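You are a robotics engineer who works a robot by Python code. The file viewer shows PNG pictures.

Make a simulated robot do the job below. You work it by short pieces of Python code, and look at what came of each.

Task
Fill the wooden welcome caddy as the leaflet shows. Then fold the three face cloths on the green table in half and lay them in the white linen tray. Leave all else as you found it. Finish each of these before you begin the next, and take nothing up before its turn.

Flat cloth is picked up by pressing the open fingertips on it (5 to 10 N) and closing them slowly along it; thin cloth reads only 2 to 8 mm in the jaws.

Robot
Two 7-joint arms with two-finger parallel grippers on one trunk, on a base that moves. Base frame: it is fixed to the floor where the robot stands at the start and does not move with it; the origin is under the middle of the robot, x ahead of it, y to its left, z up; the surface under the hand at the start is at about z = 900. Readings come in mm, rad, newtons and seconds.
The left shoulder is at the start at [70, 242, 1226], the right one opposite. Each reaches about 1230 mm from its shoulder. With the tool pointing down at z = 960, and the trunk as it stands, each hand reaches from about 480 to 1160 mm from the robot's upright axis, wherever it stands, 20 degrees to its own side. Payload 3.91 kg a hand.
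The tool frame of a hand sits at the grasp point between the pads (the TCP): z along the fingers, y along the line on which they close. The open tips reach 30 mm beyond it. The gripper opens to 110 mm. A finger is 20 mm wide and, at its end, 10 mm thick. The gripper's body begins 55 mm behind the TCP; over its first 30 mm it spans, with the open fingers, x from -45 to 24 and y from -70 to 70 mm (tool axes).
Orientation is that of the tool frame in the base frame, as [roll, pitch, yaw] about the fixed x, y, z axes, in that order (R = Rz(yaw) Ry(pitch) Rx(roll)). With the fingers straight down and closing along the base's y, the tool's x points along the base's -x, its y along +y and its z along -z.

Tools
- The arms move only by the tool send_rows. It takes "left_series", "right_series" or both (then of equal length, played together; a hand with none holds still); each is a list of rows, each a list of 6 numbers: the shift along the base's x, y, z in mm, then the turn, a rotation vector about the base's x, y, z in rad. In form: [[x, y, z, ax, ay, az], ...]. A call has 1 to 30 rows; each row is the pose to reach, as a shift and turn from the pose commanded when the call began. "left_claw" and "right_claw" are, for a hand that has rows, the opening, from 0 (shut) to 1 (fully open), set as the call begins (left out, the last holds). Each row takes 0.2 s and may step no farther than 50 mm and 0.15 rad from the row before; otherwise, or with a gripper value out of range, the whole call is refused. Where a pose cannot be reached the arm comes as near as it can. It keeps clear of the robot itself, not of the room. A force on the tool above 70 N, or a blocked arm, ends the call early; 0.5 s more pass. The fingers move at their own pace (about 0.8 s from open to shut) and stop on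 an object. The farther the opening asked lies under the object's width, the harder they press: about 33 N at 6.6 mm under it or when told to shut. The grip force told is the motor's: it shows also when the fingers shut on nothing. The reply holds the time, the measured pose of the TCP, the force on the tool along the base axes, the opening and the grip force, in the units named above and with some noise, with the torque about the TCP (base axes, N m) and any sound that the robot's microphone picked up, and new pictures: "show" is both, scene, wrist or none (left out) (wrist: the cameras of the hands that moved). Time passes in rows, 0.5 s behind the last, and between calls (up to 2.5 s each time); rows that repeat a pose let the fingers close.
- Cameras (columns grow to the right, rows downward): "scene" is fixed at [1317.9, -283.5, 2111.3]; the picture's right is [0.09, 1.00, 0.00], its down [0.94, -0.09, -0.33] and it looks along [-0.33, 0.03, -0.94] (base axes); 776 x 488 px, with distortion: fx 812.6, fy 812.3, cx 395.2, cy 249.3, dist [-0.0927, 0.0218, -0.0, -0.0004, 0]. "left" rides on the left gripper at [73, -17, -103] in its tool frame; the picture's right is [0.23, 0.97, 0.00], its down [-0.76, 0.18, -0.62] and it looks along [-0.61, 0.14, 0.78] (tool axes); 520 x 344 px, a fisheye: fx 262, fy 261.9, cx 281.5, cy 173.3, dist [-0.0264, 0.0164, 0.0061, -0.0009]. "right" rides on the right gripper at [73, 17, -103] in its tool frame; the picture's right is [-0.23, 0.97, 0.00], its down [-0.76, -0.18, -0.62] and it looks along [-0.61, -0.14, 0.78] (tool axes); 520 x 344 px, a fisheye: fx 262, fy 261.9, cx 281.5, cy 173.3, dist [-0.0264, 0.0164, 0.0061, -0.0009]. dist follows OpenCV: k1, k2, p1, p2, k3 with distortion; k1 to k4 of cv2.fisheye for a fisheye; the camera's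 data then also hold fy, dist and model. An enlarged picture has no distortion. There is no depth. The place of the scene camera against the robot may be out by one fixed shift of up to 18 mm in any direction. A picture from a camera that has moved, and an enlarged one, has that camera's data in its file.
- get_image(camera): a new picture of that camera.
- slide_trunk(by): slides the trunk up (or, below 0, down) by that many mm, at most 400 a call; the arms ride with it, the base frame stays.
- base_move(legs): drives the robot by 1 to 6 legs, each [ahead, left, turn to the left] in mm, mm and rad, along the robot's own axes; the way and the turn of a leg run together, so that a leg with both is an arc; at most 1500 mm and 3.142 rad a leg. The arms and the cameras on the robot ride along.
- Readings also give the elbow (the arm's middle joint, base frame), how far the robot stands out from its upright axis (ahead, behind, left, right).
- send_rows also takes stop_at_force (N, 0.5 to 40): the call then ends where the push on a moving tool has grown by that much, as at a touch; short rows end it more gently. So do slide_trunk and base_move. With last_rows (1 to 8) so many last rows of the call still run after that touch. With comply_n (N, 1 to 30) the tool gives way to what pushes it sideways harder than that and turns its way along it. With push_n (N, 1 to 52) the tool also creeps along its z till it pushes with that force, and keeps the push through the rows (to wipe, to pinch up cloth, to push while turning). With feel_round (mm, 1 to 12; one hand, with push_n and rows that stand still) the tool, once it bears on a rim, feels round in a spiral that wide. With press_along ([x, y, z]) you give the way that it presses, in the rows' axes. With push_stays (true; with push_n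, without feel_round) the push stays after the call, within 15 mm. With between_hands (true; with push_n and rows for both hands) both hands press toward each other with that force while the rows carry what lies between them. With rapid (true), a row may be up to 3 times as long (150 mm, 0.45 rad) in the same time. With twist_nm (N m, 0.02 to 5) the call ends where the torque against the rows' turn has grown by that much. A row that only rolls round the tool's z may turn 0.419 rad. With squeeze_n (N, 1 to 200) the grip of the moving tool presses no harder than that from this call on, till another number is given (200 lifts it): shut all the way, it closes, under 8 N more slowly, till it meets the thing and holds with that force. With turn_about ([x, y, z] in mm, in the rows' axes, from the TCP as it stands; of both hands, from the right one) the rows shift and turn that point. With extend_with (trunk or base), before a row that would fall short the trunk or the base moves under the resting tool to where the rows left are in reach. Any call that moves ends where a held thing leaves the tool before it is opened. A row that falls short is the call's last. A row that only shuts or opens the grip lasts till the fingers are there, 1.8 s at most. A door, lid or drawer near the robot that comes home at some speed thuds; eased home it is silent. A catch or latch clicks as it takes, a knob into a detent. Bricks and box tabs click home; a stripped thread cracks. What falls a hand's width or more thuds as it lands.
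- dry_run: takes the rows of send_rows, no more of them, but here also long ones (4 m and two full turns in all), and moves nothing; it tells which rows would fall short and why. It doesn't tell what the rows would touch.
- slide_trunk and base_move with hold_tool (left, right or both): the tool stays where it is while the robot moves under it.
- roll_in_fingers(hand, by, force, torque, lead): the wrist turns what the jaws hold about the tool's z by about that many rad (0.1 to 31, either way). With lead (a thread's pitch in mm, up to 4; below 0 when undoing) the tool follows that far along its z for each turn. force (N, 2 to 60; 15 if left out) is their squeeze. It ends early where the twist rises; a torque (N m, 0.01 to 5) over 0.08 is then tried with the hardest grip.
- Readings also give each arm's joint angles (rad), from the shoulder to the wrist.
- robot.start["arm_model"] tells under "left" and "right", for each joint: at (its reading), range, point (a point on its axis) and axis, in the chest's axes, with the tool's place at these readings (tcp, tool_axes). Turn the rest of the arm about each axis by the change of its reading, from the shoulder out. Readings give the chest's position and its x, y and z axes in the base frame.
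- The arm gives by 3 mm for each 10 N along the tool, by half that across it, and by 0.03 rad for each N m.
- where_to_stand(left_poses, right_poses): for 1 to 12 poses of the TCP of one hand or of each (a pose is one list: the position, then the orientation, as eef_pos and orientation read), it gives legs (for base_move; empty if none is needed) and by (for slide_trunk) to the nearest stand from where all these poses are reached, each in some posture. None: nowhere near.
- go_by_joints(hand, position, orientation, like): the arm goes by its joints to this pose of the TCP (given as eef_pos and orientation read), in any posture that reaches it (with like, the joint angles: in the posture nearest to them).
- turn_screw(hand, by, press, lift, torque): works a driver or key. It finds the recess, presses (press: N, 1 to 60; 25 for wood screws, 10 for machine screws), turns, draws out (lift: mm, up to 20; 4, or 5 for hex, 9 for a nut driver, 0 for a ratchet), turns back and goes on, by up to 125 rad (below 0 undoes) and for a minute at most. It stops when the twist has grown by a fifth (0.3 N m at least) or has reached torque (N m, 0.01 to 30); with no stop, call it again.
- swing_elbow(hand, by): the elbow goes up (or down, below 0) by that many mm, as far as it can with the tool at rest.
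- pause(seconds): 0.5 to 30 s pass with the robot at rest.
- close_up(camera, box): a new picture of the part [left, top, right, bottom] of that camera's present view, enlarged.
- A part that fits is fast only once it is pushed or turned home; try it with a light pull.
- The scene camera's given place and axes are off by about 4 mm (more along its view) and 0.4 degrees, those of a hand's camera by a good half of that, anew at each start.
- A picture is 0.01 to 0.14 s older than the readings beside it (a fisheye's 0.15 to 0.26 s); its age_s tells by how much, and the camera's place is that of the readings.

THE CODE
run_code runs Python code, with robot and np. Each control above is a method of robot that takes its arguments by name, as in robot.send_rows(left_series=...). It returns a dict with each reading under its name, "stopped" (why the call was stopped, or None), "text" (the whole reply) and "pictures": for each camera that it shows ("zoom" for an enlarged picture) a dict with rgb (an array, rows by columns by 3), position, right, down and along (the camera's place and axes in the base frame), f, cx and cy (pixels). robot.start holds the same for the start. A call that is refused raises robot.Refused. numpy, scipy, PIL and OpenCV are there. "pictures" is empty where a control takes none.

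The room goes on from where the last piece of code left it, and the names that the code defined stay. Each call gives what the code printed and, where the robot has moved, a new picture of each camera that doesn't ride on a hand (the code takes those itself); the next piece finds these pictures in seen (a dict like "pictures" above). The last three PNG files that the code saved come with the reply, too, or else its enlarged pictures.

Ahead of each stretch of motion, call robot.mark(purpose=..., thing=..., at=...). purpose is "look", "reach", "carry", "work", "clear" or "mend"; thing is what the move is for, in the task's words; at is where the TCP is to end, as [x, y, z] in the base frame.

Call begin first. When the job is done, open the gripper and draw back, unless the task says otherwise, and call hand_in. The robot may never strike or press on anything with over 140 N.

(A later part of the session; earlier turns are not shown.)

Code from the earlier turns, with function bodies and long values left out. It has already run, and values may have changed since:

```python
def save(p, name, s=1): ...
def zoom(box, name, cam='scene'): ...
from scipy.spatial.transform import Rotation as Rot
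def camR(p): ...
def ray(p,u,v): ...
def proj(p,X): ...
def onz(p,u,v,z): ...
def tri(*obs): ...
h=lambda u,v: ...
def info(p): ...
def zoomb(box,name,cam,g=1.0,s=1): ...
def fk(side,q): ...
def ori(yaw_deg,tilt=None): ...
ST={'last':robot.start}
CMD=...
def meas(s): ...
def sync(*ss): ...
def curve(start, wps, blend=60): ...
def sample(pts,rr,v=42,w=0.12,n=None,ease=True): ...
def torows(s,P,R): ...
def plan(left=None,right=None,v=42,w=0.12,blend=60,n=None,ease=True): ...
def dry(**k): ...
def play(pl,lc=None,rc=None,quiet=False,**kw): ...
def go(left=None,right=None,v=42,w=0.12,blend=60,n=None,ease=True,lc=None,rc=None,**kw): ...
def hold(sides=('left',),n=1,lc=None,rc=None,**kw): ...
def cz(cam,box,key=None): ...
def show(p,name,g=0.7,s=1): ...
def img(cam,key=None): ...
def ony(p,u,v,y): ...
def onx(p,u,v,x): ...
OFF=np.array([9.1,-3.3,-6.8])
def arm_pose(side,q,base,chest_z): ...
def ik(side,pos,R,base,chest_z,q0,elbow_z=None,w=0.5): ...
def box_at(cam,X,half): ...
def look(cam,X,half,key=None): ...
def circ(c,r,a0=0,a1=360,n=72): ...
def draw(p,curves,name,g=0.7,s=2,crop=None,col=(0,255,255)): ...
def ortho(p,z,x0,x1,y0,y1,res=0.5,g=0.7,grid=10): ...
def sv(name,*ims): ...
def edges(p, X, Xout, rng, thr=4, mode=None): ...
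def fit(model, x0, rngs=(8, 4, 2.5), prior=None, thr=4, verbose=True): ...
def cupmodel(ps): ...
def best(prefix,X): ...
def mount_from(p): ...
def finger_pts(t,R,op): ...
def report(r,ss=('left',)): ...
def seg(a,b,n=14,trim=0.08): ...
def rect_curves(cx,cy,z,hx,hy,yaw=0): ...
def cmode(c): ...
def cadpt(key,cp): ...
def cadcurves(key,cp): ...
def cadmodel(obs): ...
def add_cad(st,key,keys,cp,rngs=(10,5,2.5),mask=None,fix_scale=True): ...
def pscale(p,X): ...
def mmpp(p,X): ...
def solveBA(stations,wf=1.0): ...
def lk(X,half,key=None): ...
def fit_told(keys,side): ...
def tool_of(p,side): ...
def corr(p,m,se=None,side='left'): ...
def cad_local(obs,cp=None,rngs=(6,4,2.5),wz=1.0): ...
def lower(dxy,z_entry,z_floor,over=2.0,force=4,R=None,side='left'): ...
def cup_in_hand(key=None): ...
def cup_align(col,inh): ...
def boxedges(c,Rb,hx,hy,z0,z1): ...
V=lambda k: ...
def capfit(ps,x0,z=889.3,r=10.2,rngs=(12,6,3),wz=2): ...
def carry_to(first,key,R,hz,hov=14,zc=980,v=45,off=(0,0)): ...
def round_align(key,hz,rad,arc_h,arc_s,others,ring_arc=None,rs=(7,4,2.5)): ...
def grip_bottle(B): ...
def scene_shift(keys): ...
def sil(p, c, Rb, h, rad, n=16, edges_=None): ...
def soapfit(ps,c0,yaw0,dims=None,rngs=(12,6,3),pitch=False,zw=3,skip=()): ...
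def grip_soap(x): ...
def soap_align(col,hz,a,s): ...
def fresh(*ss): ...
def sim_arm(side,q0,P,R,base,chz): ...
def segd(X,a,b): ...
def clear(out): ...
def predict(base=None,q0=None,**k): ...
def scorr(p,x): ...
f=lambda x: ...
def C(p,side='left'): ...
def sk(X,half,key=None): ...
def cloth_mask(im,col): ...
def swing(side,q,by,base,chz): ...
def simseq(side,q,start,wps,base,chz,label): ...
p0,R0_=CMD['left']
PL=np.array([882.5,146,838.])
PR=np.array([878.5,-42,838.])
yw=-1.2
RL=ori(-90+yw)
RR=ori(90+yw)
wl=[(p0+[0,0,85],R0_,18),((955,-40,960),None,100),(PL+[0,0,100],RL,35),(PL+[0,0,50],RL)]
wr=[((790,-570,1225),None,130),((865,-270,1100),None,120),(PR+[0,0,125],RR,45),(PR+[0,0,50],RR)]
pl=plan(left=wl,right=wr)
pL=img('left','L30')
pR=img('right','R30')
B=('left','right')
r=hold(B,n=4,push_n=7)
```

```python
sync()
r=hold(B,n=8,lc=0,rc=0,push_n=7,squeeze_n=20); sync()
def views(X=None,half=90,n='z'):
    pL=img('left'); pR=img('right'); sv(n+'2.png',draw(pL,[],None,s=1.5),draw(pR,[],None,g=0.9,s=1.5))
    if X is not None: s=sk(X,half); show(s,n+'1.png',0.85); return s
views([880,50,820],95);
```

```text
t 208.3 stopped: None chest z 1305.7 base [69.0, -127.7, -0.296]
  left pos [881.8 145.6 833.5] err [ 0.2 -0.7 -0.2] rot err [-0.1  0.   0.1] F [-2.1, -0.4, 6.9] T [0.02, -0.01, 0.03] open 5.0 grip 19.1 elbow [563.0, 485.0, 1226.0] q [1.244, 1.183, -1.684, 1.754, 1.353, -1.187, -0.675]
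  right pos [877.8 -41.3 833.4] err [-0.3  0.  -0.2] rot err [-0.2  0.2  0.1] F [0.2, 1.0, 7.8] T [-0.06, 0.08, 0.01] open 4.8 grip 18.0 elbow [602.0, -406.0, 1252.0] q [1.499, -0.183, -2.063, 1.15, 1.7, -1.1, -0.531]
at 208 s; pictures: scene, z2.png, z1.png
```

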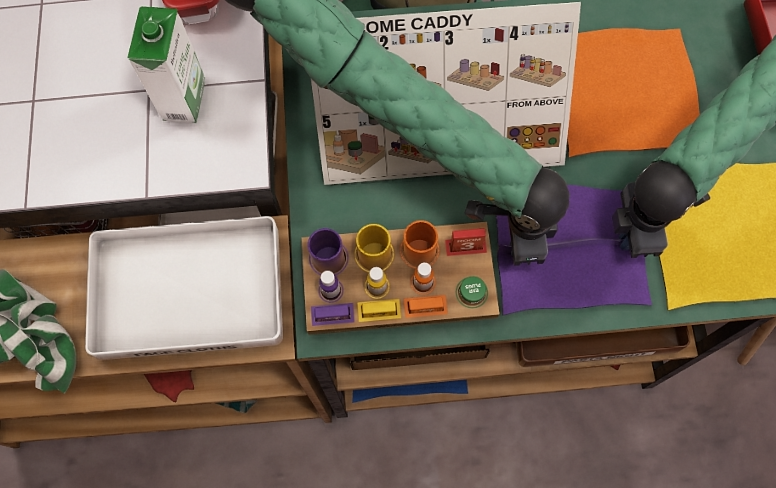

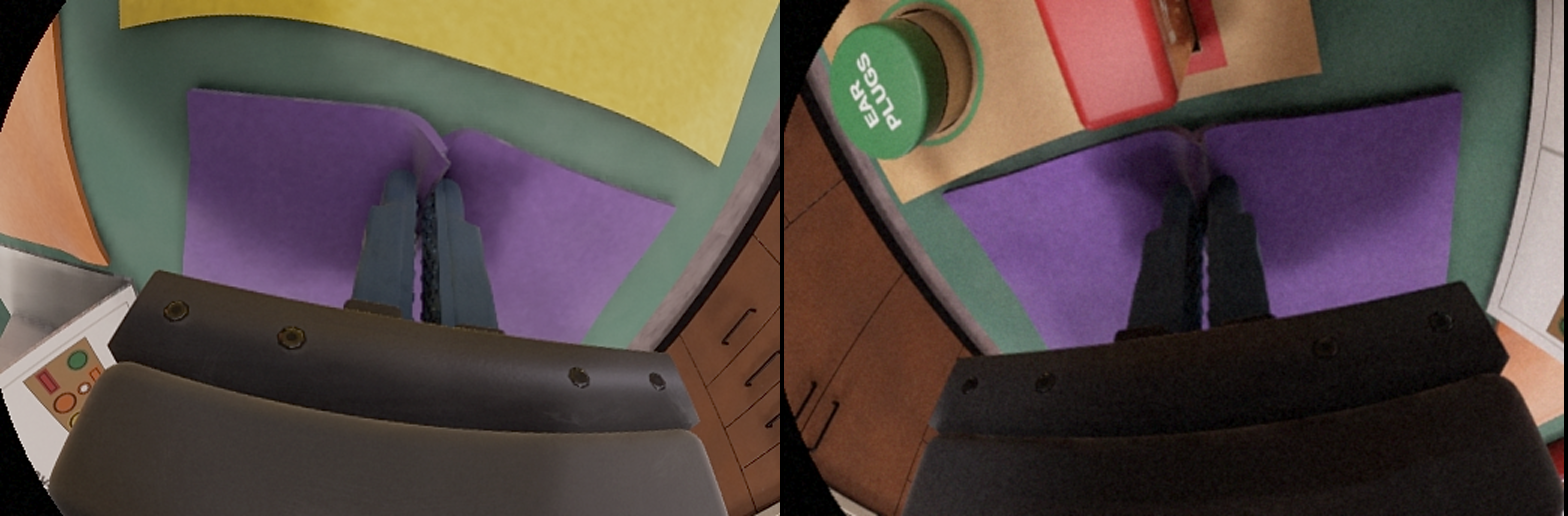

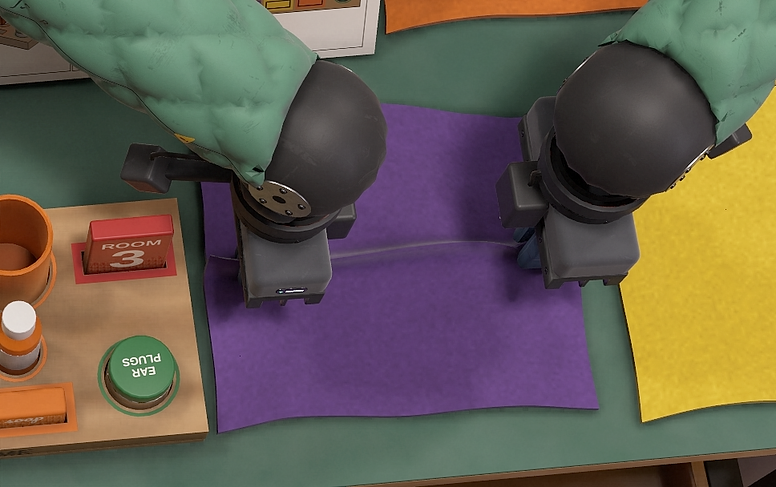

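```python
pl_,pr_=CMD['left'][0].copy(),CMD['right'][0].copy()
r=go(left=[((pl_[0],pl_[1],1055),RL)],right=[((pr_[0],pr_[1],1055),RR)],v=26); sync()
views([880,50,980],95);
a=cz('left',[180,40,400,260]); b=cz('right',[170,40,390,260]); sv('z3.png',draw(a,[],None,s=1.5),draw(b,[],None,g=0.8,s=1.5))
```

```text
t 211.1 stopped: None chest z 1306.0 base [69.0, -127.7, -0.296]
  left pos [ 882.3  146.6 1051.9] err [ 0.5  1.  -3.1] rot err [ 0.1  0.1 -0.1] F [-0.5, -0.5, -0.3] T [-0.07, -0.08, 0.0] open 4.9 grip 18.9 elbow [536.0, 515.0, 1288.0] q [1.471, 1.279, -1.557, 1.895, 1.506, -1.501, -0.677]
  right pos [ 878.3  -41.3 1052.6] err [ 0.5  0.  -2.4] rot err [ 0.1 -0.2 -0.2] F [0.3, 1.4, 0.1] T [-0.07, 0.01, 0.0] open 4.8 grip 17.9 elbow [596.0, -446.0, 1387.0] q [1.745, -0.105, -1.908, 1.318, 1.827, -1.267, -0.489]
at 212 s; pictures: scene, z2.png, z1.png, z3.png
```

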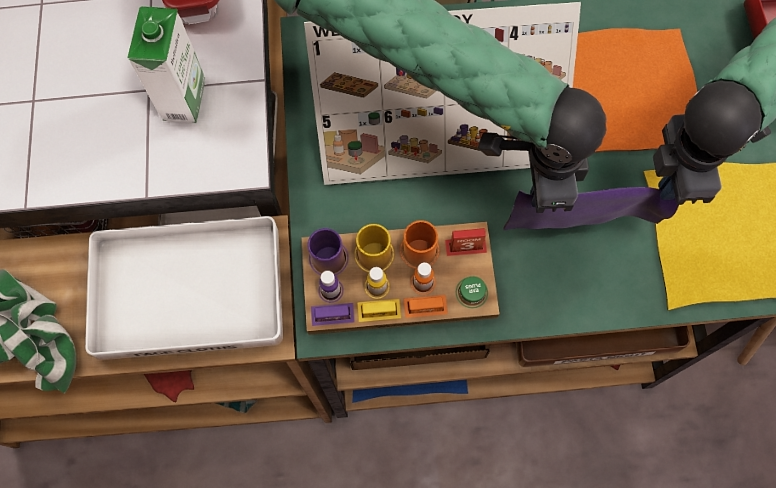

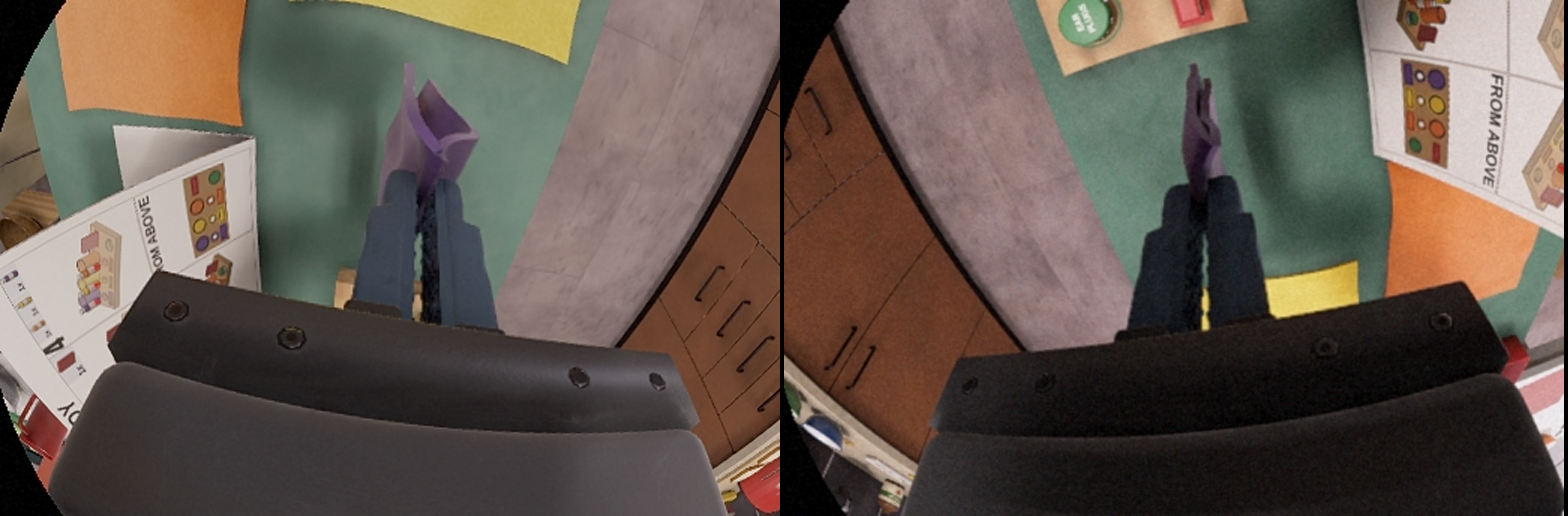

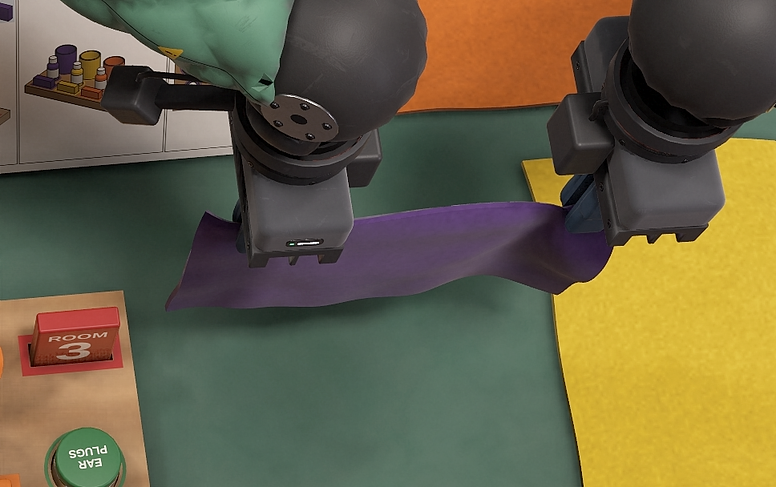

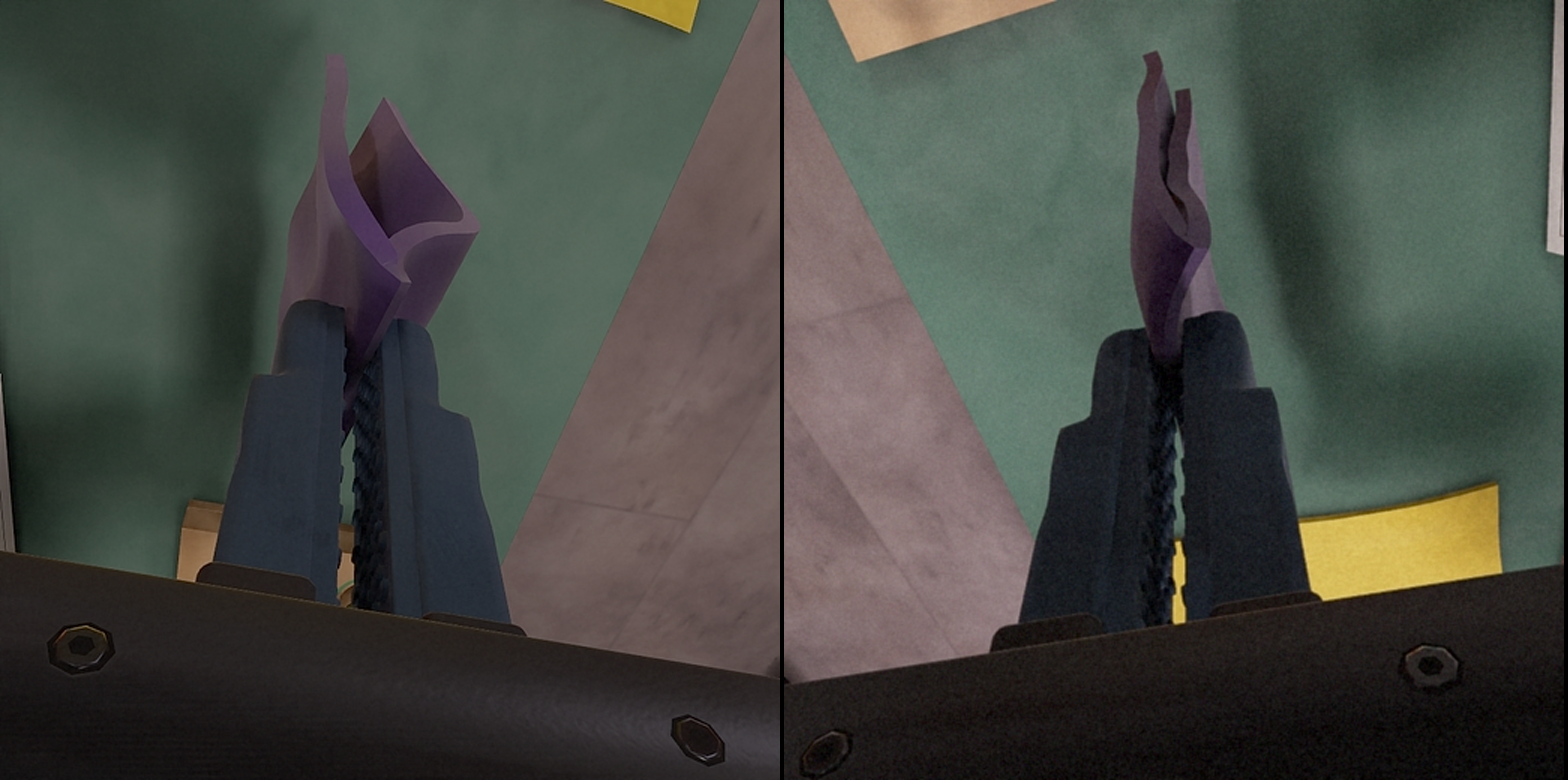

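```python
s=sk([880,50,980],95); aL=C(a)
print('right low corner',tri((s,165,309),(b,(1152-784)/1.5,52/1.5)))
print('left front corner',tri((s,556,295),(aL,385/1.5,97/1.5)))
print('left back corner',ony(aL,335/1.5,55/1.5,178),'right back',ony(b,(1183-784)/1.5,90/1.5,-74))
print('right top',onx(s,206,212,879))
def pair(c,d,yaw=0):
    u=np.array([-np.sin(np.radians(yaw)),np.cos(np.radians(yaw)),0]); c=np.array(c,float)
    return (c+u*d/2,ori(-90+yaw)),(c-u*d/2,ori(90+yaw))
def pairs(lst,d):
    L=[];Rr=[]
    for w in lst:
        l,r_=pair(w[0],d,w[1]); L.append(l+tuple(w[2:])); Rr.append(r_+tuple(w[2:]))
    return dict(left=L,right=Rr)
D=np.linalg.norm((CMD['left'][0]-CMD['right'][0])[:2]); print(D)
YT=-594
k=pairs([((850,YT+40,1055),0,90),((820,YT,1010),0,25),((818,YT,955),0,5),((880,YT,895),0,30),((945,YT,845),0,5),((965,YT,850),0)],D)
predict(**k); dry(**k)
```

```text
right low corner (array([878. , -75.5, 907.6]), [0.1, 0.1])
left front corner (array([887.9, 168.6, 902.7]), [1.1, 1.1])
left back corner [870.3 178.  916.5] right back [869.4 -74.  957.3]
right top [ 879.   -71.9 1059.9]
187.94257101572276
left end elbow [ 710.  -80. 1161.] q [1.31, 0.05, -1.63, 0.83, 1.42, -1.34, -0.47] limit margin [1.48, 0.45, 0.93, 0.61, 1.35, 0.46, 2.33] clear(upper,fore,hand) {'leaflet': [55, 101, 161], 'carton': [387, 123, 101], 'counter': [378, 148, 12], 'caddy': [230, 110, 35]}
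right end elbow [ 501. -706. 1237.] q [1.47, 0.41, -2.0, 0.86, 1.82, -1.15, -1.45] limit margin [1.17, 0.31, 0.5, 0.83, 1.03, 0.73, 1.56] clear(upper,fore,hand) {'carton': [87, 34, 103], 'counter': [272, 139, 12]}
dry 24 rows: every row is in reach
at 212 s; pictures: scene, 523_zoom.png
```

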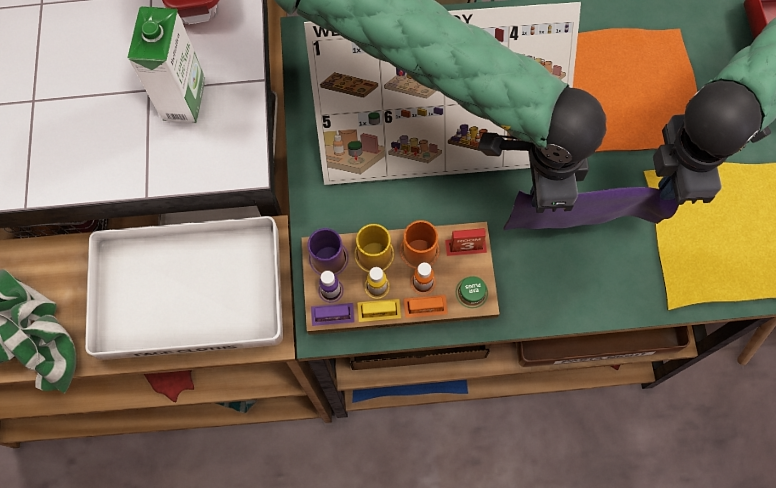

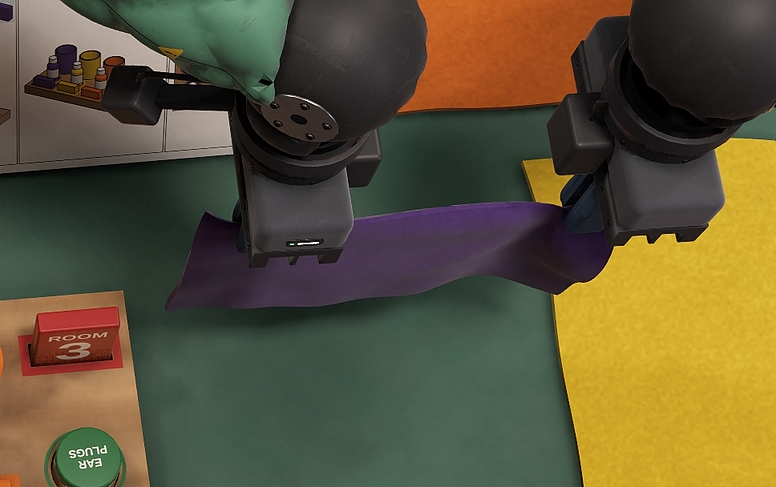

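```python
k=pairs([((878,20,1082),-1,25),((862,YT+30,1080),0,70),((822,YT,1015),0,25),((820,YT,966),0)],D)
predict(**k); assert dry(**k)
robot.mark(purpose='carry',thing='purple face cloth',at=[945,YT,846])
r=go(**k,v=40); sync()
s=views([840,YT,900],95)
a=C(cz('left',[180,0,400,220])); b=cz('right',[170,0,390,220]); sv('z3.png',draw(a,[],None,g=0.9,s=1.5),draw(b,[],None,g=1.0,s=1.5))
```

```text
left end elbow [ 740.   -4. 1216.] q [1.41, 0.2, -1.61, 1.38, 1.43, -1.47, -0.08] limit margin [1.45, 0.6, 0.95, 0.61, 1.33, 0.44, 2.32] clear(upper,fore,hand) {'leaflet': [103, 159, 163], 'carton': [473, 121, 103], 'counter': [472, 204, 36], 'caddy': [283, 218, 112]}
right end elbow [ 374. -830. 1341.] q [1.7, 0.74, -2.06, 1.48, 1.71, -1.19, -1.17] limit margin [1.16, 0.3, 0.51, 0.96, 1.01, 0.7, 1.83] clear(upper,fore,hand) {'carton': [209, 86, 104], 'counter': [363, 204, 36]}
dry 20 rows: every row is in reach
t 217.6 stopped: None chest z 1304.7 base [69.0, -127.7, -0.296]
  left pos [ 819.9 -499.8  966.8] err [-0.1  0.2  0.8] rot err [-0.2 -0.   0.1] F [-0.5, -0.6, -0.3] T [-0.03, -0.09, -0.01] open 4.9 grip 18.2 elbow [734.0, -0.0, 1221.0] q [1.415, 0.202, -1.613, 1.393, 1.424, -1.464, -0.072]
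  right pos [ 820.2 -688.   965.6] err [ 0.2 -0.  -0.4] rot err [0.1 0.2 0.1] F [0.3, 1.0, 0.2] T [-0.02, 0.02, -0.01] open 4.8 grip 18.3 elbow [365.0, -827.0, 1347.0] q [1.71, 0.742, -2.056, 1.489, 1.707, -1.187, -1.173]
at 219 s; pictures: scene, z2.png, z1.png, z3.png
```

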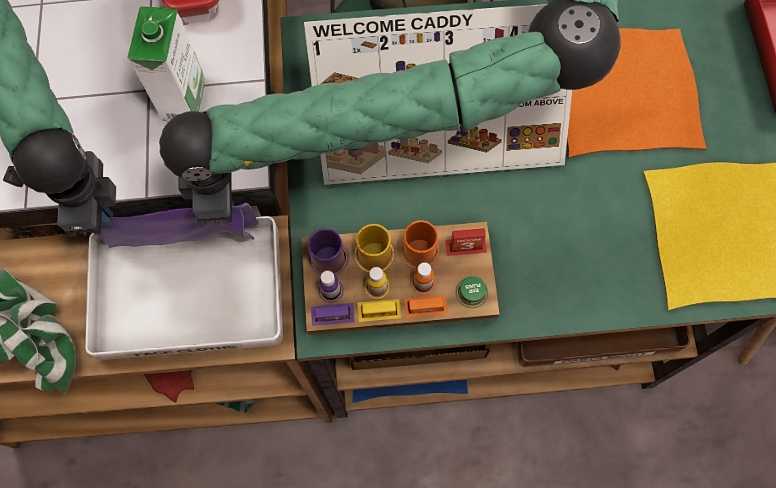

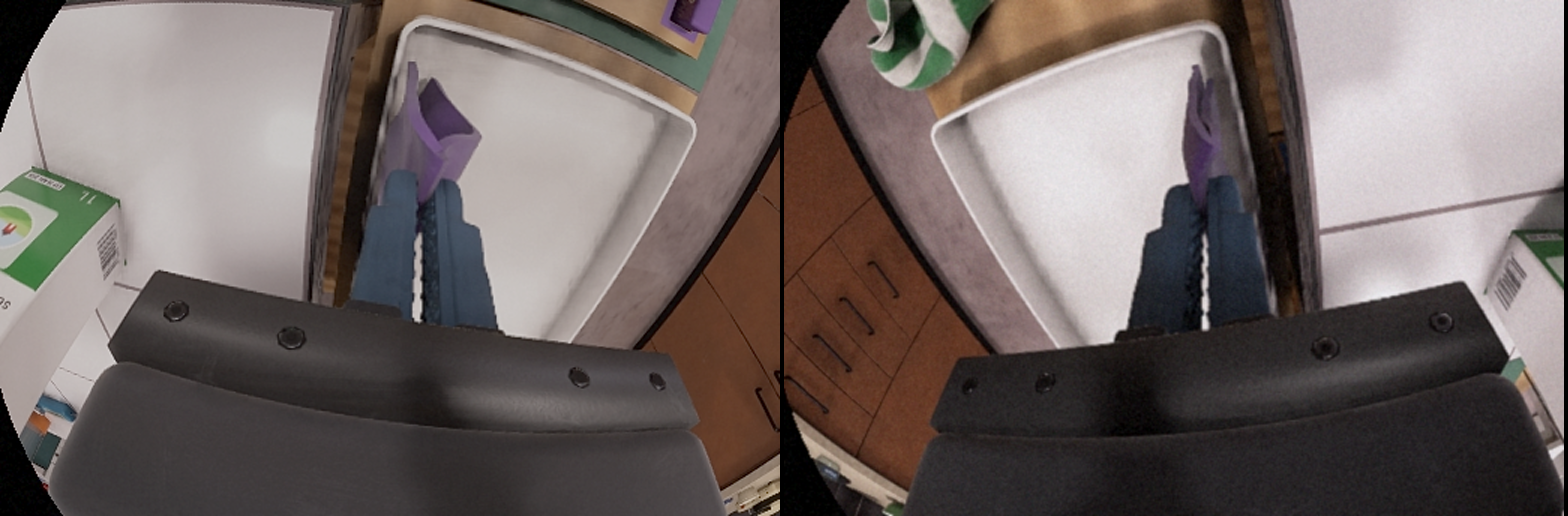

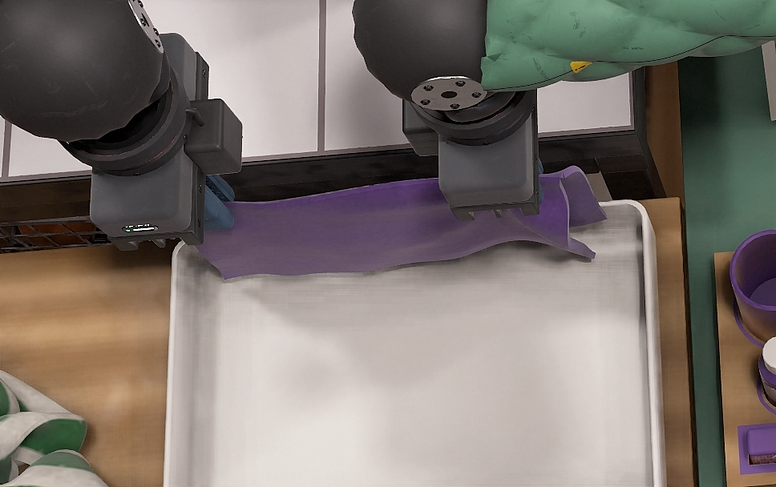

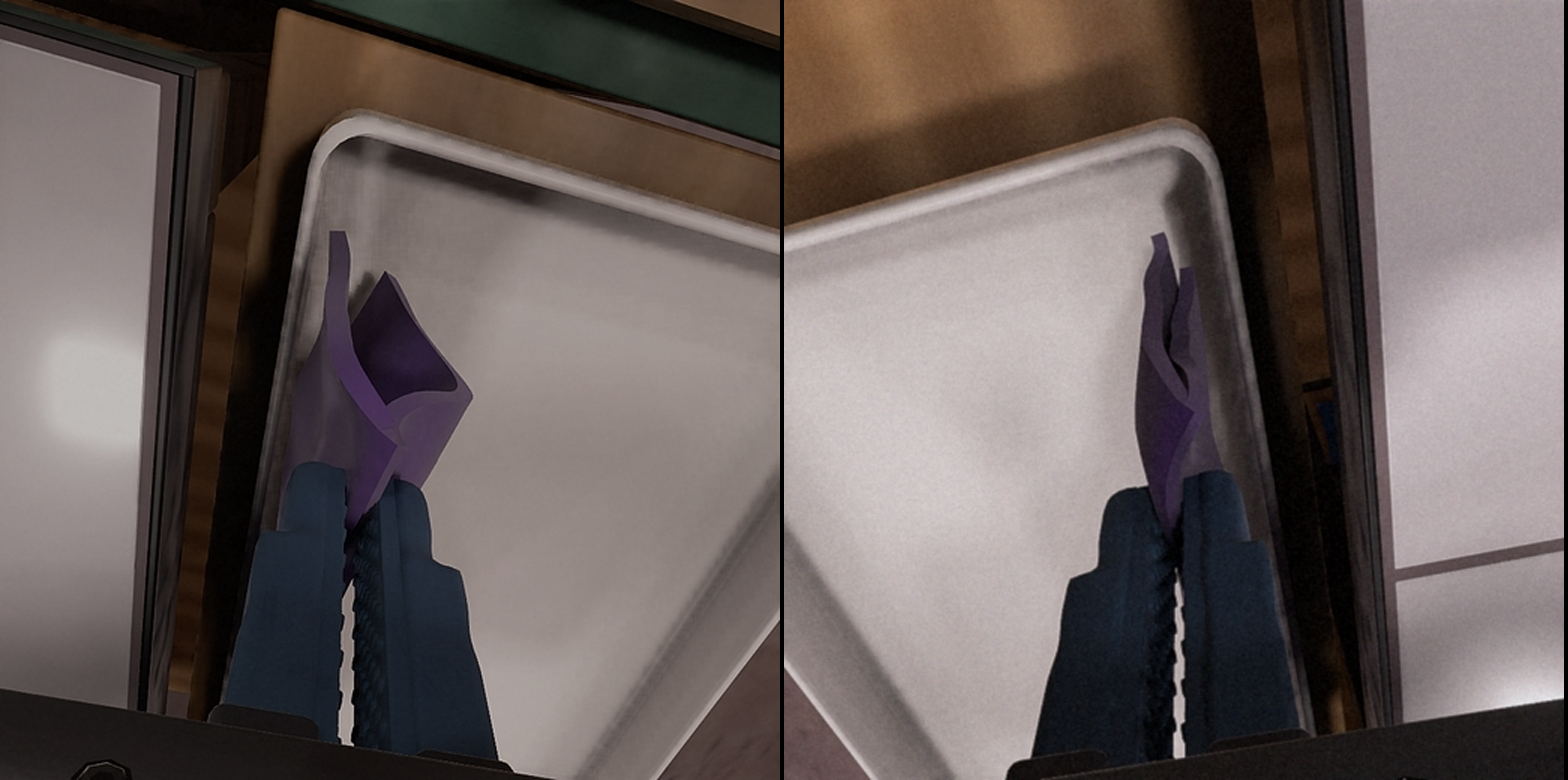

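```python
k=pairs([((829,YT,950),0,10),((890,YT,898),0,40),((954,YT,848),0)],D)
r=go(**k,v=15); sync()
s=views([900,YT,830],80)
a=C(cz('left',[130,0,400,270])); b=cz('right',[170,0,440,270]); sv('z3.png',draw(a,[],None,g=0.9,s=1.5),draw(b,[],None,g=1.0,s=1.5))
```

```text
t 221.9 stopped: None chest z 1305.3 base [69.0, -127.7, -0.296]
  left pos [ 953.4 -499.2  847.9] err [-0.6  0.8 -0.1] rot err [-0.1 -0.   0.1] F [-0.5, -0.5, 0.5] T [-0.04, -0.07, -0.02] open 4.9 grip 18.3 elbow [706.0, -65.0, 1164.0] q [1.309, 0.072, -1.621, 0.894, 1.4, -1.342, -0.424]
  right pos [ 954.  -687.5  848.6] err [0.  0.5 0.6] rot err [ 0.3 -0.2 -0. ] F [0.1, 1.3, 1.4] T [-0.09, 0.07, -0.01] open 4.8 grip 17.9 elbow [481.0, -719.0, 1246.0] q [1.48, 0.449, -1.99, 0.932, 1.784, -1.143, -1.412]
at 222 s; pictures: scene, z2.png, z1.png, z3.png
```

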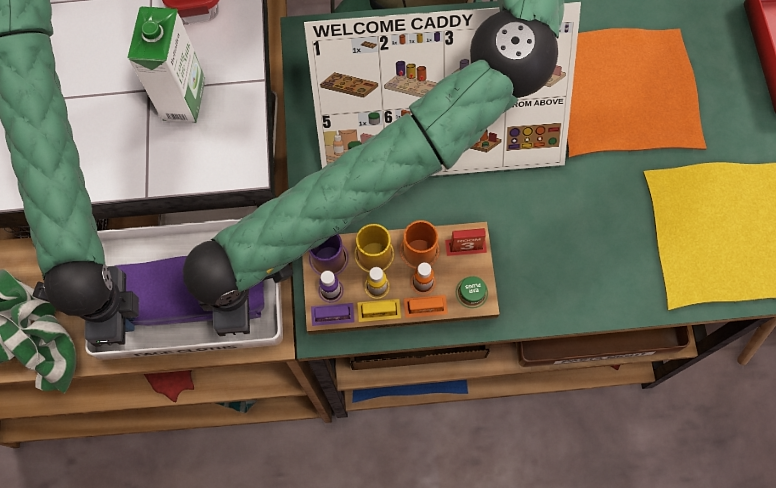

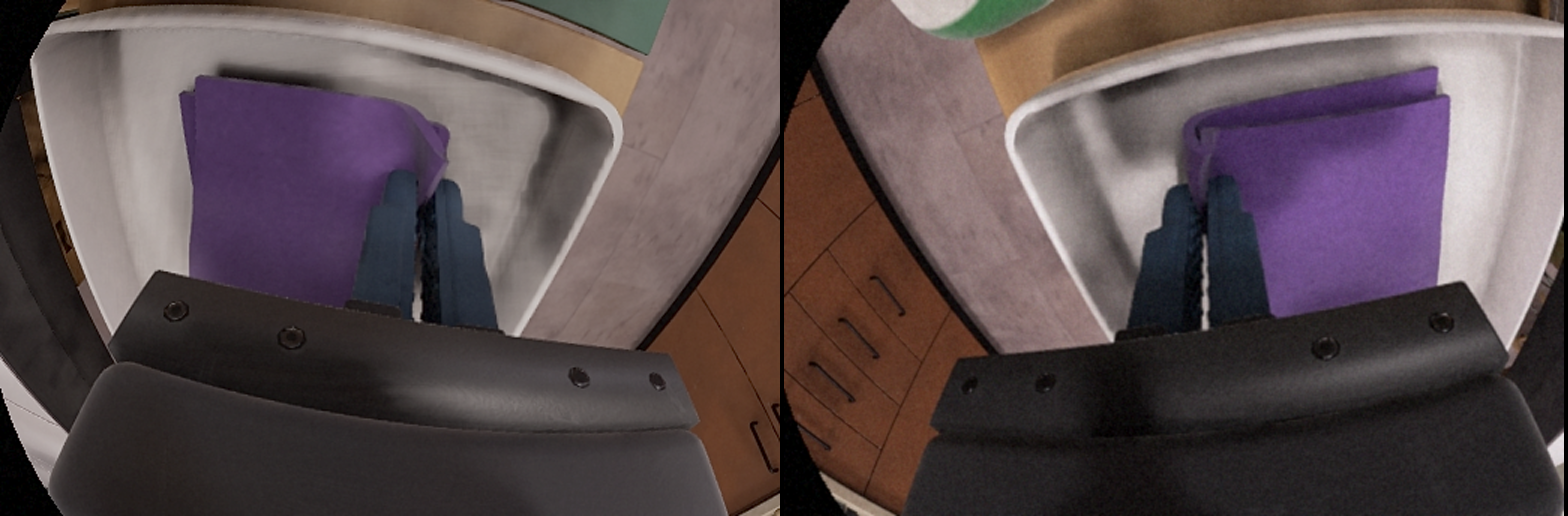

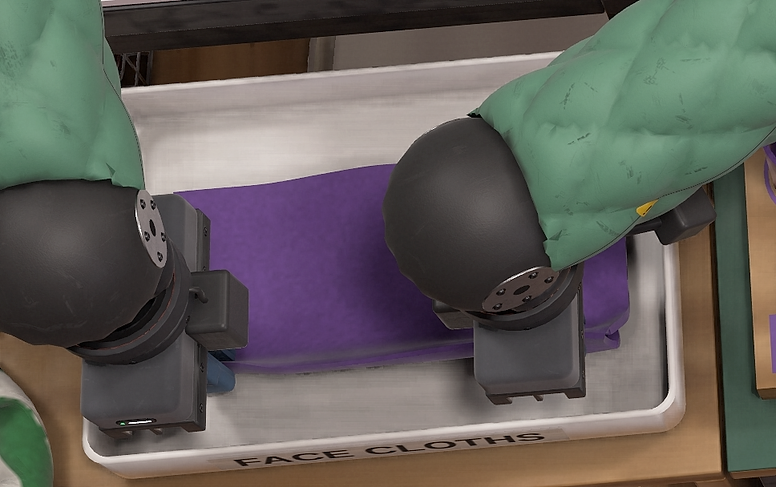

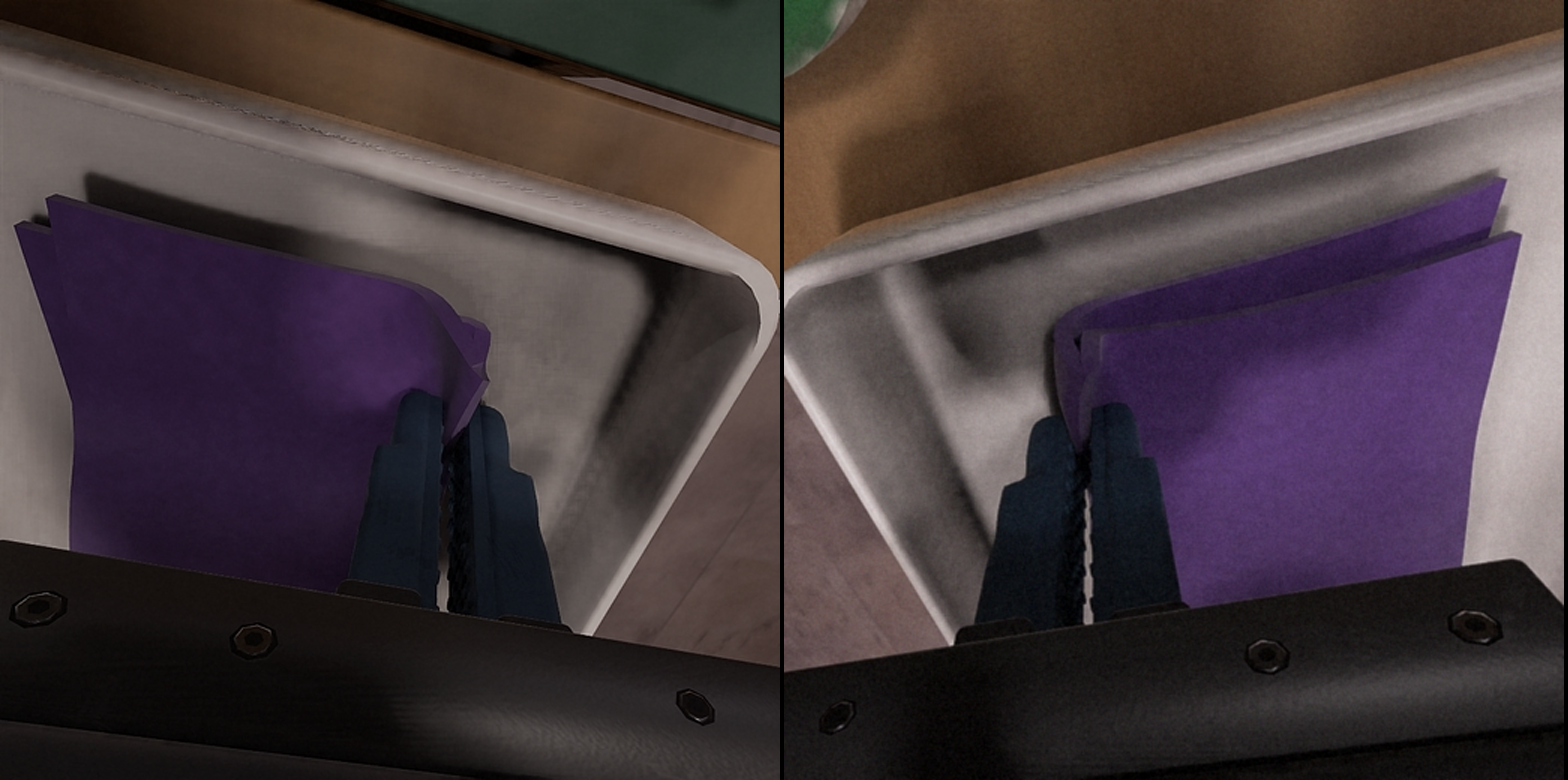

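```python
robot.mark(purpose='clear',thing='purple face cloth',at=[900,YT,1010])
k=pairs([((964,YT,851),0)],D)
r=go(**k,n=3,ease=False,lc=26,rc=26,quiet=True); sync()
k=pairs([((970,YT,866),0,8),((965,YT,920),0,30),((900,YT+20,1010),0)],D)
predict(**k)
r=go(**k,v=32); sync()
s=views([900,YT,830],80)
```

```text
left end elbow [ 744.   -0. 1236.] q [1.45, 0.21, -1.56, 1.24, 1.46, -1.51, -0.24] limit margin [1.52, 0.46, 0.96, 0.8, 1.4, 0.49, 2.53] clear(upper,fore,hand) {'leaflet': [62, 107, 217], 'counter': [384, 171, 102], 'caddy': [236, 128, 53]}
right end elbow [ 432. -784. 1345.] q [1.69, 0.6, -1.99, 1.28, 1.78, -1.27, -1.24] limit margin [1.27, 0.82, 0.58, 0.83, 1.06, 0.74, 1.56] clear(upper,fore,hand) {'carton': [92, 40, 183], 'counter': [276, 159, 102]}
t 225.6 stopped: None chest z 1305.8 base [69.0, -127.7, -0.296]
  left pos [ 898.7 -480.4 1010.7] err [-1.3 -0.4  0.7] rot err [ 0.5 -0.2 -0.4] F [-0.3, 0.3, 0.0] T [-0.02, -0.02, 0.0] open 25.9 grip 0.1 elbow [738.0, 2.0, 1249.0] q [1.464, 0.209, -1.587, 1.257, 1.468, -1.503, -0.229]
  right pos [ 898.9 -668.3 1011.4] err [-1.1 -0.3  1.4] rot err [-0.1  0.2  0.1] F [0.1, 0.4, 0.4] T [-0.06, 0.01, 0.0] open 25.8 grip 0.2 elbow [422.0, -782.0, 1358.0] q [1.717, 0.607, -2.014, 1.295, 1.784, -1.257, -1.241]
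at 226 s; pictures: scene, z2.png, z1.png
```

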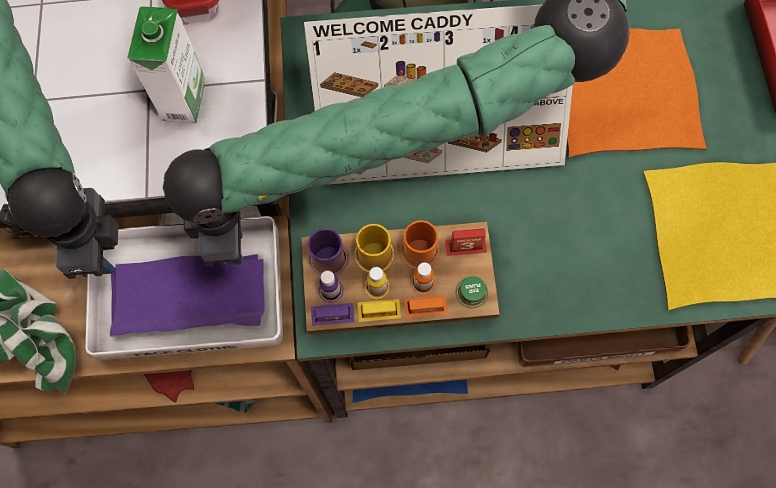

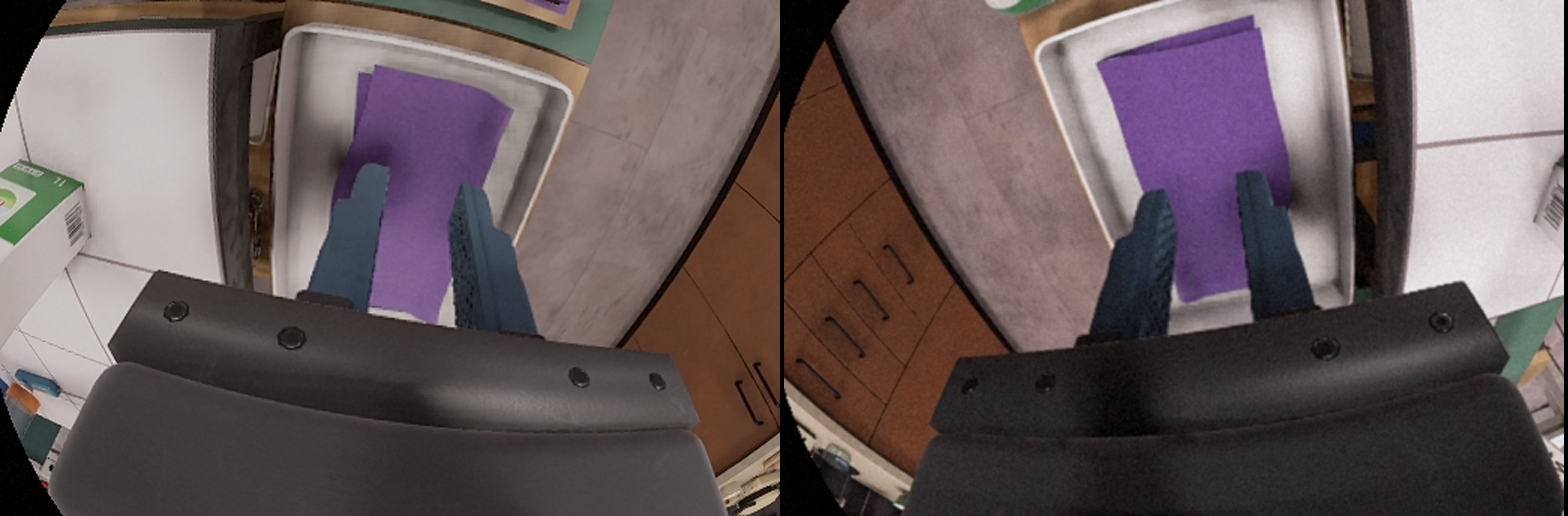

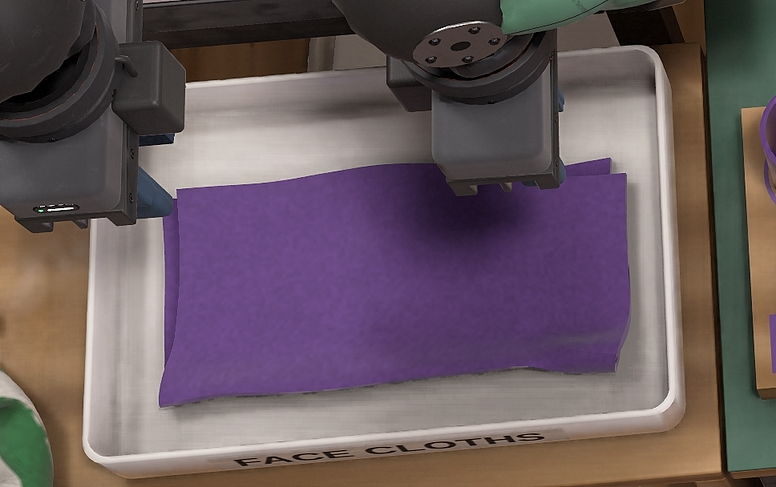

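```python
a=C(cz('left',[220,20,360,160])); sv('z1.png',ortho(s,815,800,1005,-750,-440,0.4,g=0.9),ortho(a,815,800,1005,-600,-440,0.4,g=0.9))
def rot_state(side,q,base,h1,chz,label=''):
    out=[]
    for h_ in np.linspace(base[2],h1,14):
        t,Rm,pts=arm_pose(side,q,[base[0],base[1],h_],chz); out.append((q,pts+0.5*OFF,t,Rm))
    print('  turn',label,side,t.round(),clear(out)); return (t,Rot.from_matrix(Rm))
rl=ST['last']; base=rl['robot x, y, heading']; chz=rl['chest position'][2]
for h1 in (0.15,0.3):
    print('heading',h1); b1=[base[0],base[1],h1]
    for side,yy,RRR in (('left',420,ori(-90)),('right',232,ori(90))):
        q=np.array(rl[side+'_joint angles']); st_=rot_state(side,q,base,h1,chz)
        q,st_=simseq(side,q,st_,[((880,yy,940),RRR,50),((879,yy,834),RRR)],b1,chz,'yellow')
        q,st_=simseq(side,q,st_,[((879,yy,1000),RRR,60),((879,yy-150,1082),RRR)],b1,chz,'lift')
        st_=rot_state(side,q,b1,base[2],chz,'back')
```

```text
heading 0.15
  turn  left [ 969.  -90. 1014.] {'counter': [492, 269, 106], 'caddy': [310, 252, 86]}
  yellow left elbow [ 419.  550. 1191.] margin [1.51, 0.64, 0.92, 1.04, 1.38, 0.51, 1.79] err 0 {'caddy': [504, 251, 84]}
  lift left elbow [ 452.  539. 1289.] margin [1.43, 1.2, 0.92, 0.92, 1.32, 0.46, 1.79] err 0 {}
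  turn back left [ 971. -118. 1082.] {}
  turn  right [1051. -259. 1018.] {'counter': [350, 273, 109], 'caddy': [456, 264, 94]}
  yellow right elbow [ 689. -185. 1234.] margin [1.25, 0.29, 0.52, 0.95, 1.07, 0.76, 1.8] err 0 {'leaflet': [110, 133, 160], 'caddy': [306, 213, 61]}
  lift right elbow [ 711. -371. 1412.] margin [1.16, 0.29, 0.53, 0.97, 1.02, 0.73, 2.67] err 0 {'leaflet': [119, 142, 168]}
  turn back right [ 890. -288. 1082.] {}
heading 0.3
  turn  left [ 953.   44. 1014.] {'counter': [492, 269, 106], 'caddy': [310, 252, 86]}
  yellow left elbow [ 409.  527. 1177.] margin [1.51, 0.64, 0.92, 1.16, 1.38, 0.51, 1.74] err 0 {}
  lift left elbow [ 440.  519. 1287.] margin [1.43, 0.99, 0.92, 1.03, 1.32, 0.46, 1.74] err 0 {}
  turn back left [ 963. -253. 1082.] {}
  turn  right [1060. -110. 1018.] {'counter': [350, 273, 109], 'caddy': [413, 264, 94]}
  yellow right elbow [ 733. -193. 1253.] margin [1.25, 0.49, 0.5, 1.11, 1.08, 0.76, 1.81] err 0 {'caddy': [308, 215, 85]}
  lift right elbow [ 741. -379. 1422.] margin [1.13, 0.49, 0.5, 0.93, 1.04, 0.75, 2.77] err 0 {}
  turn back right [ 857. -409. 1082.] {}
at 226 s; pictures: z1.png
```

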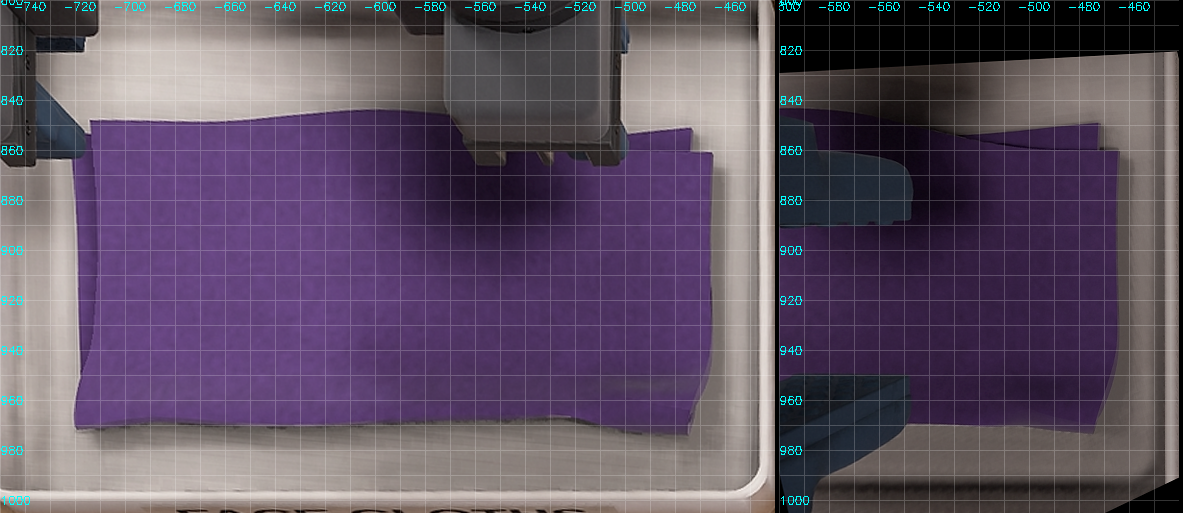

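```python
robot.mark(purpose='reach',thing='yellow face cloth',at=[880,327,834])
r=robot.base_move(legs=[[0,0,0.45]]); ST['last']=r; sync(); report(r,B)
k=pairs([((881,322,935),-2.3,55),((880.7,327.3,838),-2.3)],188)
predict(**k); assert dry(**k)
pl=plan(**k,v=40); print(np.linalg.norm(pl['left'][0]-pl['right'][0],axis=1).round())
k=pairs([((881,322,945),-2.3,50),((880.7,327.3,880),-2.3)],188)
r=go(**k,v=42,lc=60,rc=60); sync()
pL=C(img('left')); pR=img('right')
sv('z1.png',ortho(pL,805,730,1030,330,480,0.5),ortho(pR,805,730,1030,170,320,0.5,g=0.9))
```

```text
t 227.4 stopped: None chest z 1305.7 base [64.4, -127.7, 0.155]
  left pos [ 970.   -85.9 1010.8] err [0. 0. 0.] rot err [0. 0. 0.] F [-0.2, -0.1, 0.1] T [0.0, -0.02, 0.0] open 25.9 grip 0.3 elbow [616.0, 280.0, 1249.0] q [1.464, 0.208, -1.587, 1.255, 1.468, -1.503, -0.229]
  right pos [1052.  -255.1 1011. ] err [0. 0. 0.] rot err [0. 0. 0.] F [0.3, 0.4, 0.3] T [-0.07, 0.03, 0.02] open 25.8 grip 0.1 elbow [671.0, -563.0, 1358.0] q [1.717, 0.609, -2.014, 1.295, 1.784, -1.257, -1.241]
left end elbow [ 421.  545. 1191.] q [1.29, 0.82, -1.64, 1.29, 1.46, -1.25, -1.27] limit margin [1.51, 0.63, 0.92, 1.07, 1.38, 0.5, 1.73] clear(upper,fore,hand) {'caddy': [502, 248, 80]}
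right end elbow [ 686. -183. 1236.] q [1.48, -0.11, -2.05, 0.98, 1.76, -1.13, -0.3] limit margin [1.26, 0.29, 0.52, 0.95, 1.07, 0.75, 1.79] clear(upper,fore,hand) {'leaflet': [112, 132, 159], 'caddy': [310, 217, 57]}
dry 16 rows: every row is in reach
[187. 186. 185. 184. 183. 183. 183. 183. 183. 184. 185. 186. 187. 188. 188. 188. 188.]
t 231.7 stopped: None chest z 1305.8 base [64.4, -127.7, 0.155]
  left pos [885.6 422.6 879. ] err [ 1.1  1.4 -1. ] rot err [-0.  -0.1  0. ] F [-0.5, -0.1, 0.0] T [0.01, -0.05, 0.0] open 59.9 grip 0.0 elbow [412.0, 558.0, 1212.0] q [1.328, 0.848, -1.618, 1.358, 1.45, -1.304, -1.234]
  right pos [877.2 235.9 878.8] err [ 0.3  2.5 -1.2] rot err [-0.1  0.1  0.3] F [0.1, 0.8, 0.6] T [-0.11, -0.01, 0.0] open 59.6 grip 0.1 elbow [691.0, -198.0, 1273.0] q [1.539, -0.079, -2.03, 1.066, 1.768, -1.152, -0.271]
at 232 s; pictures: scene, z1.png
```

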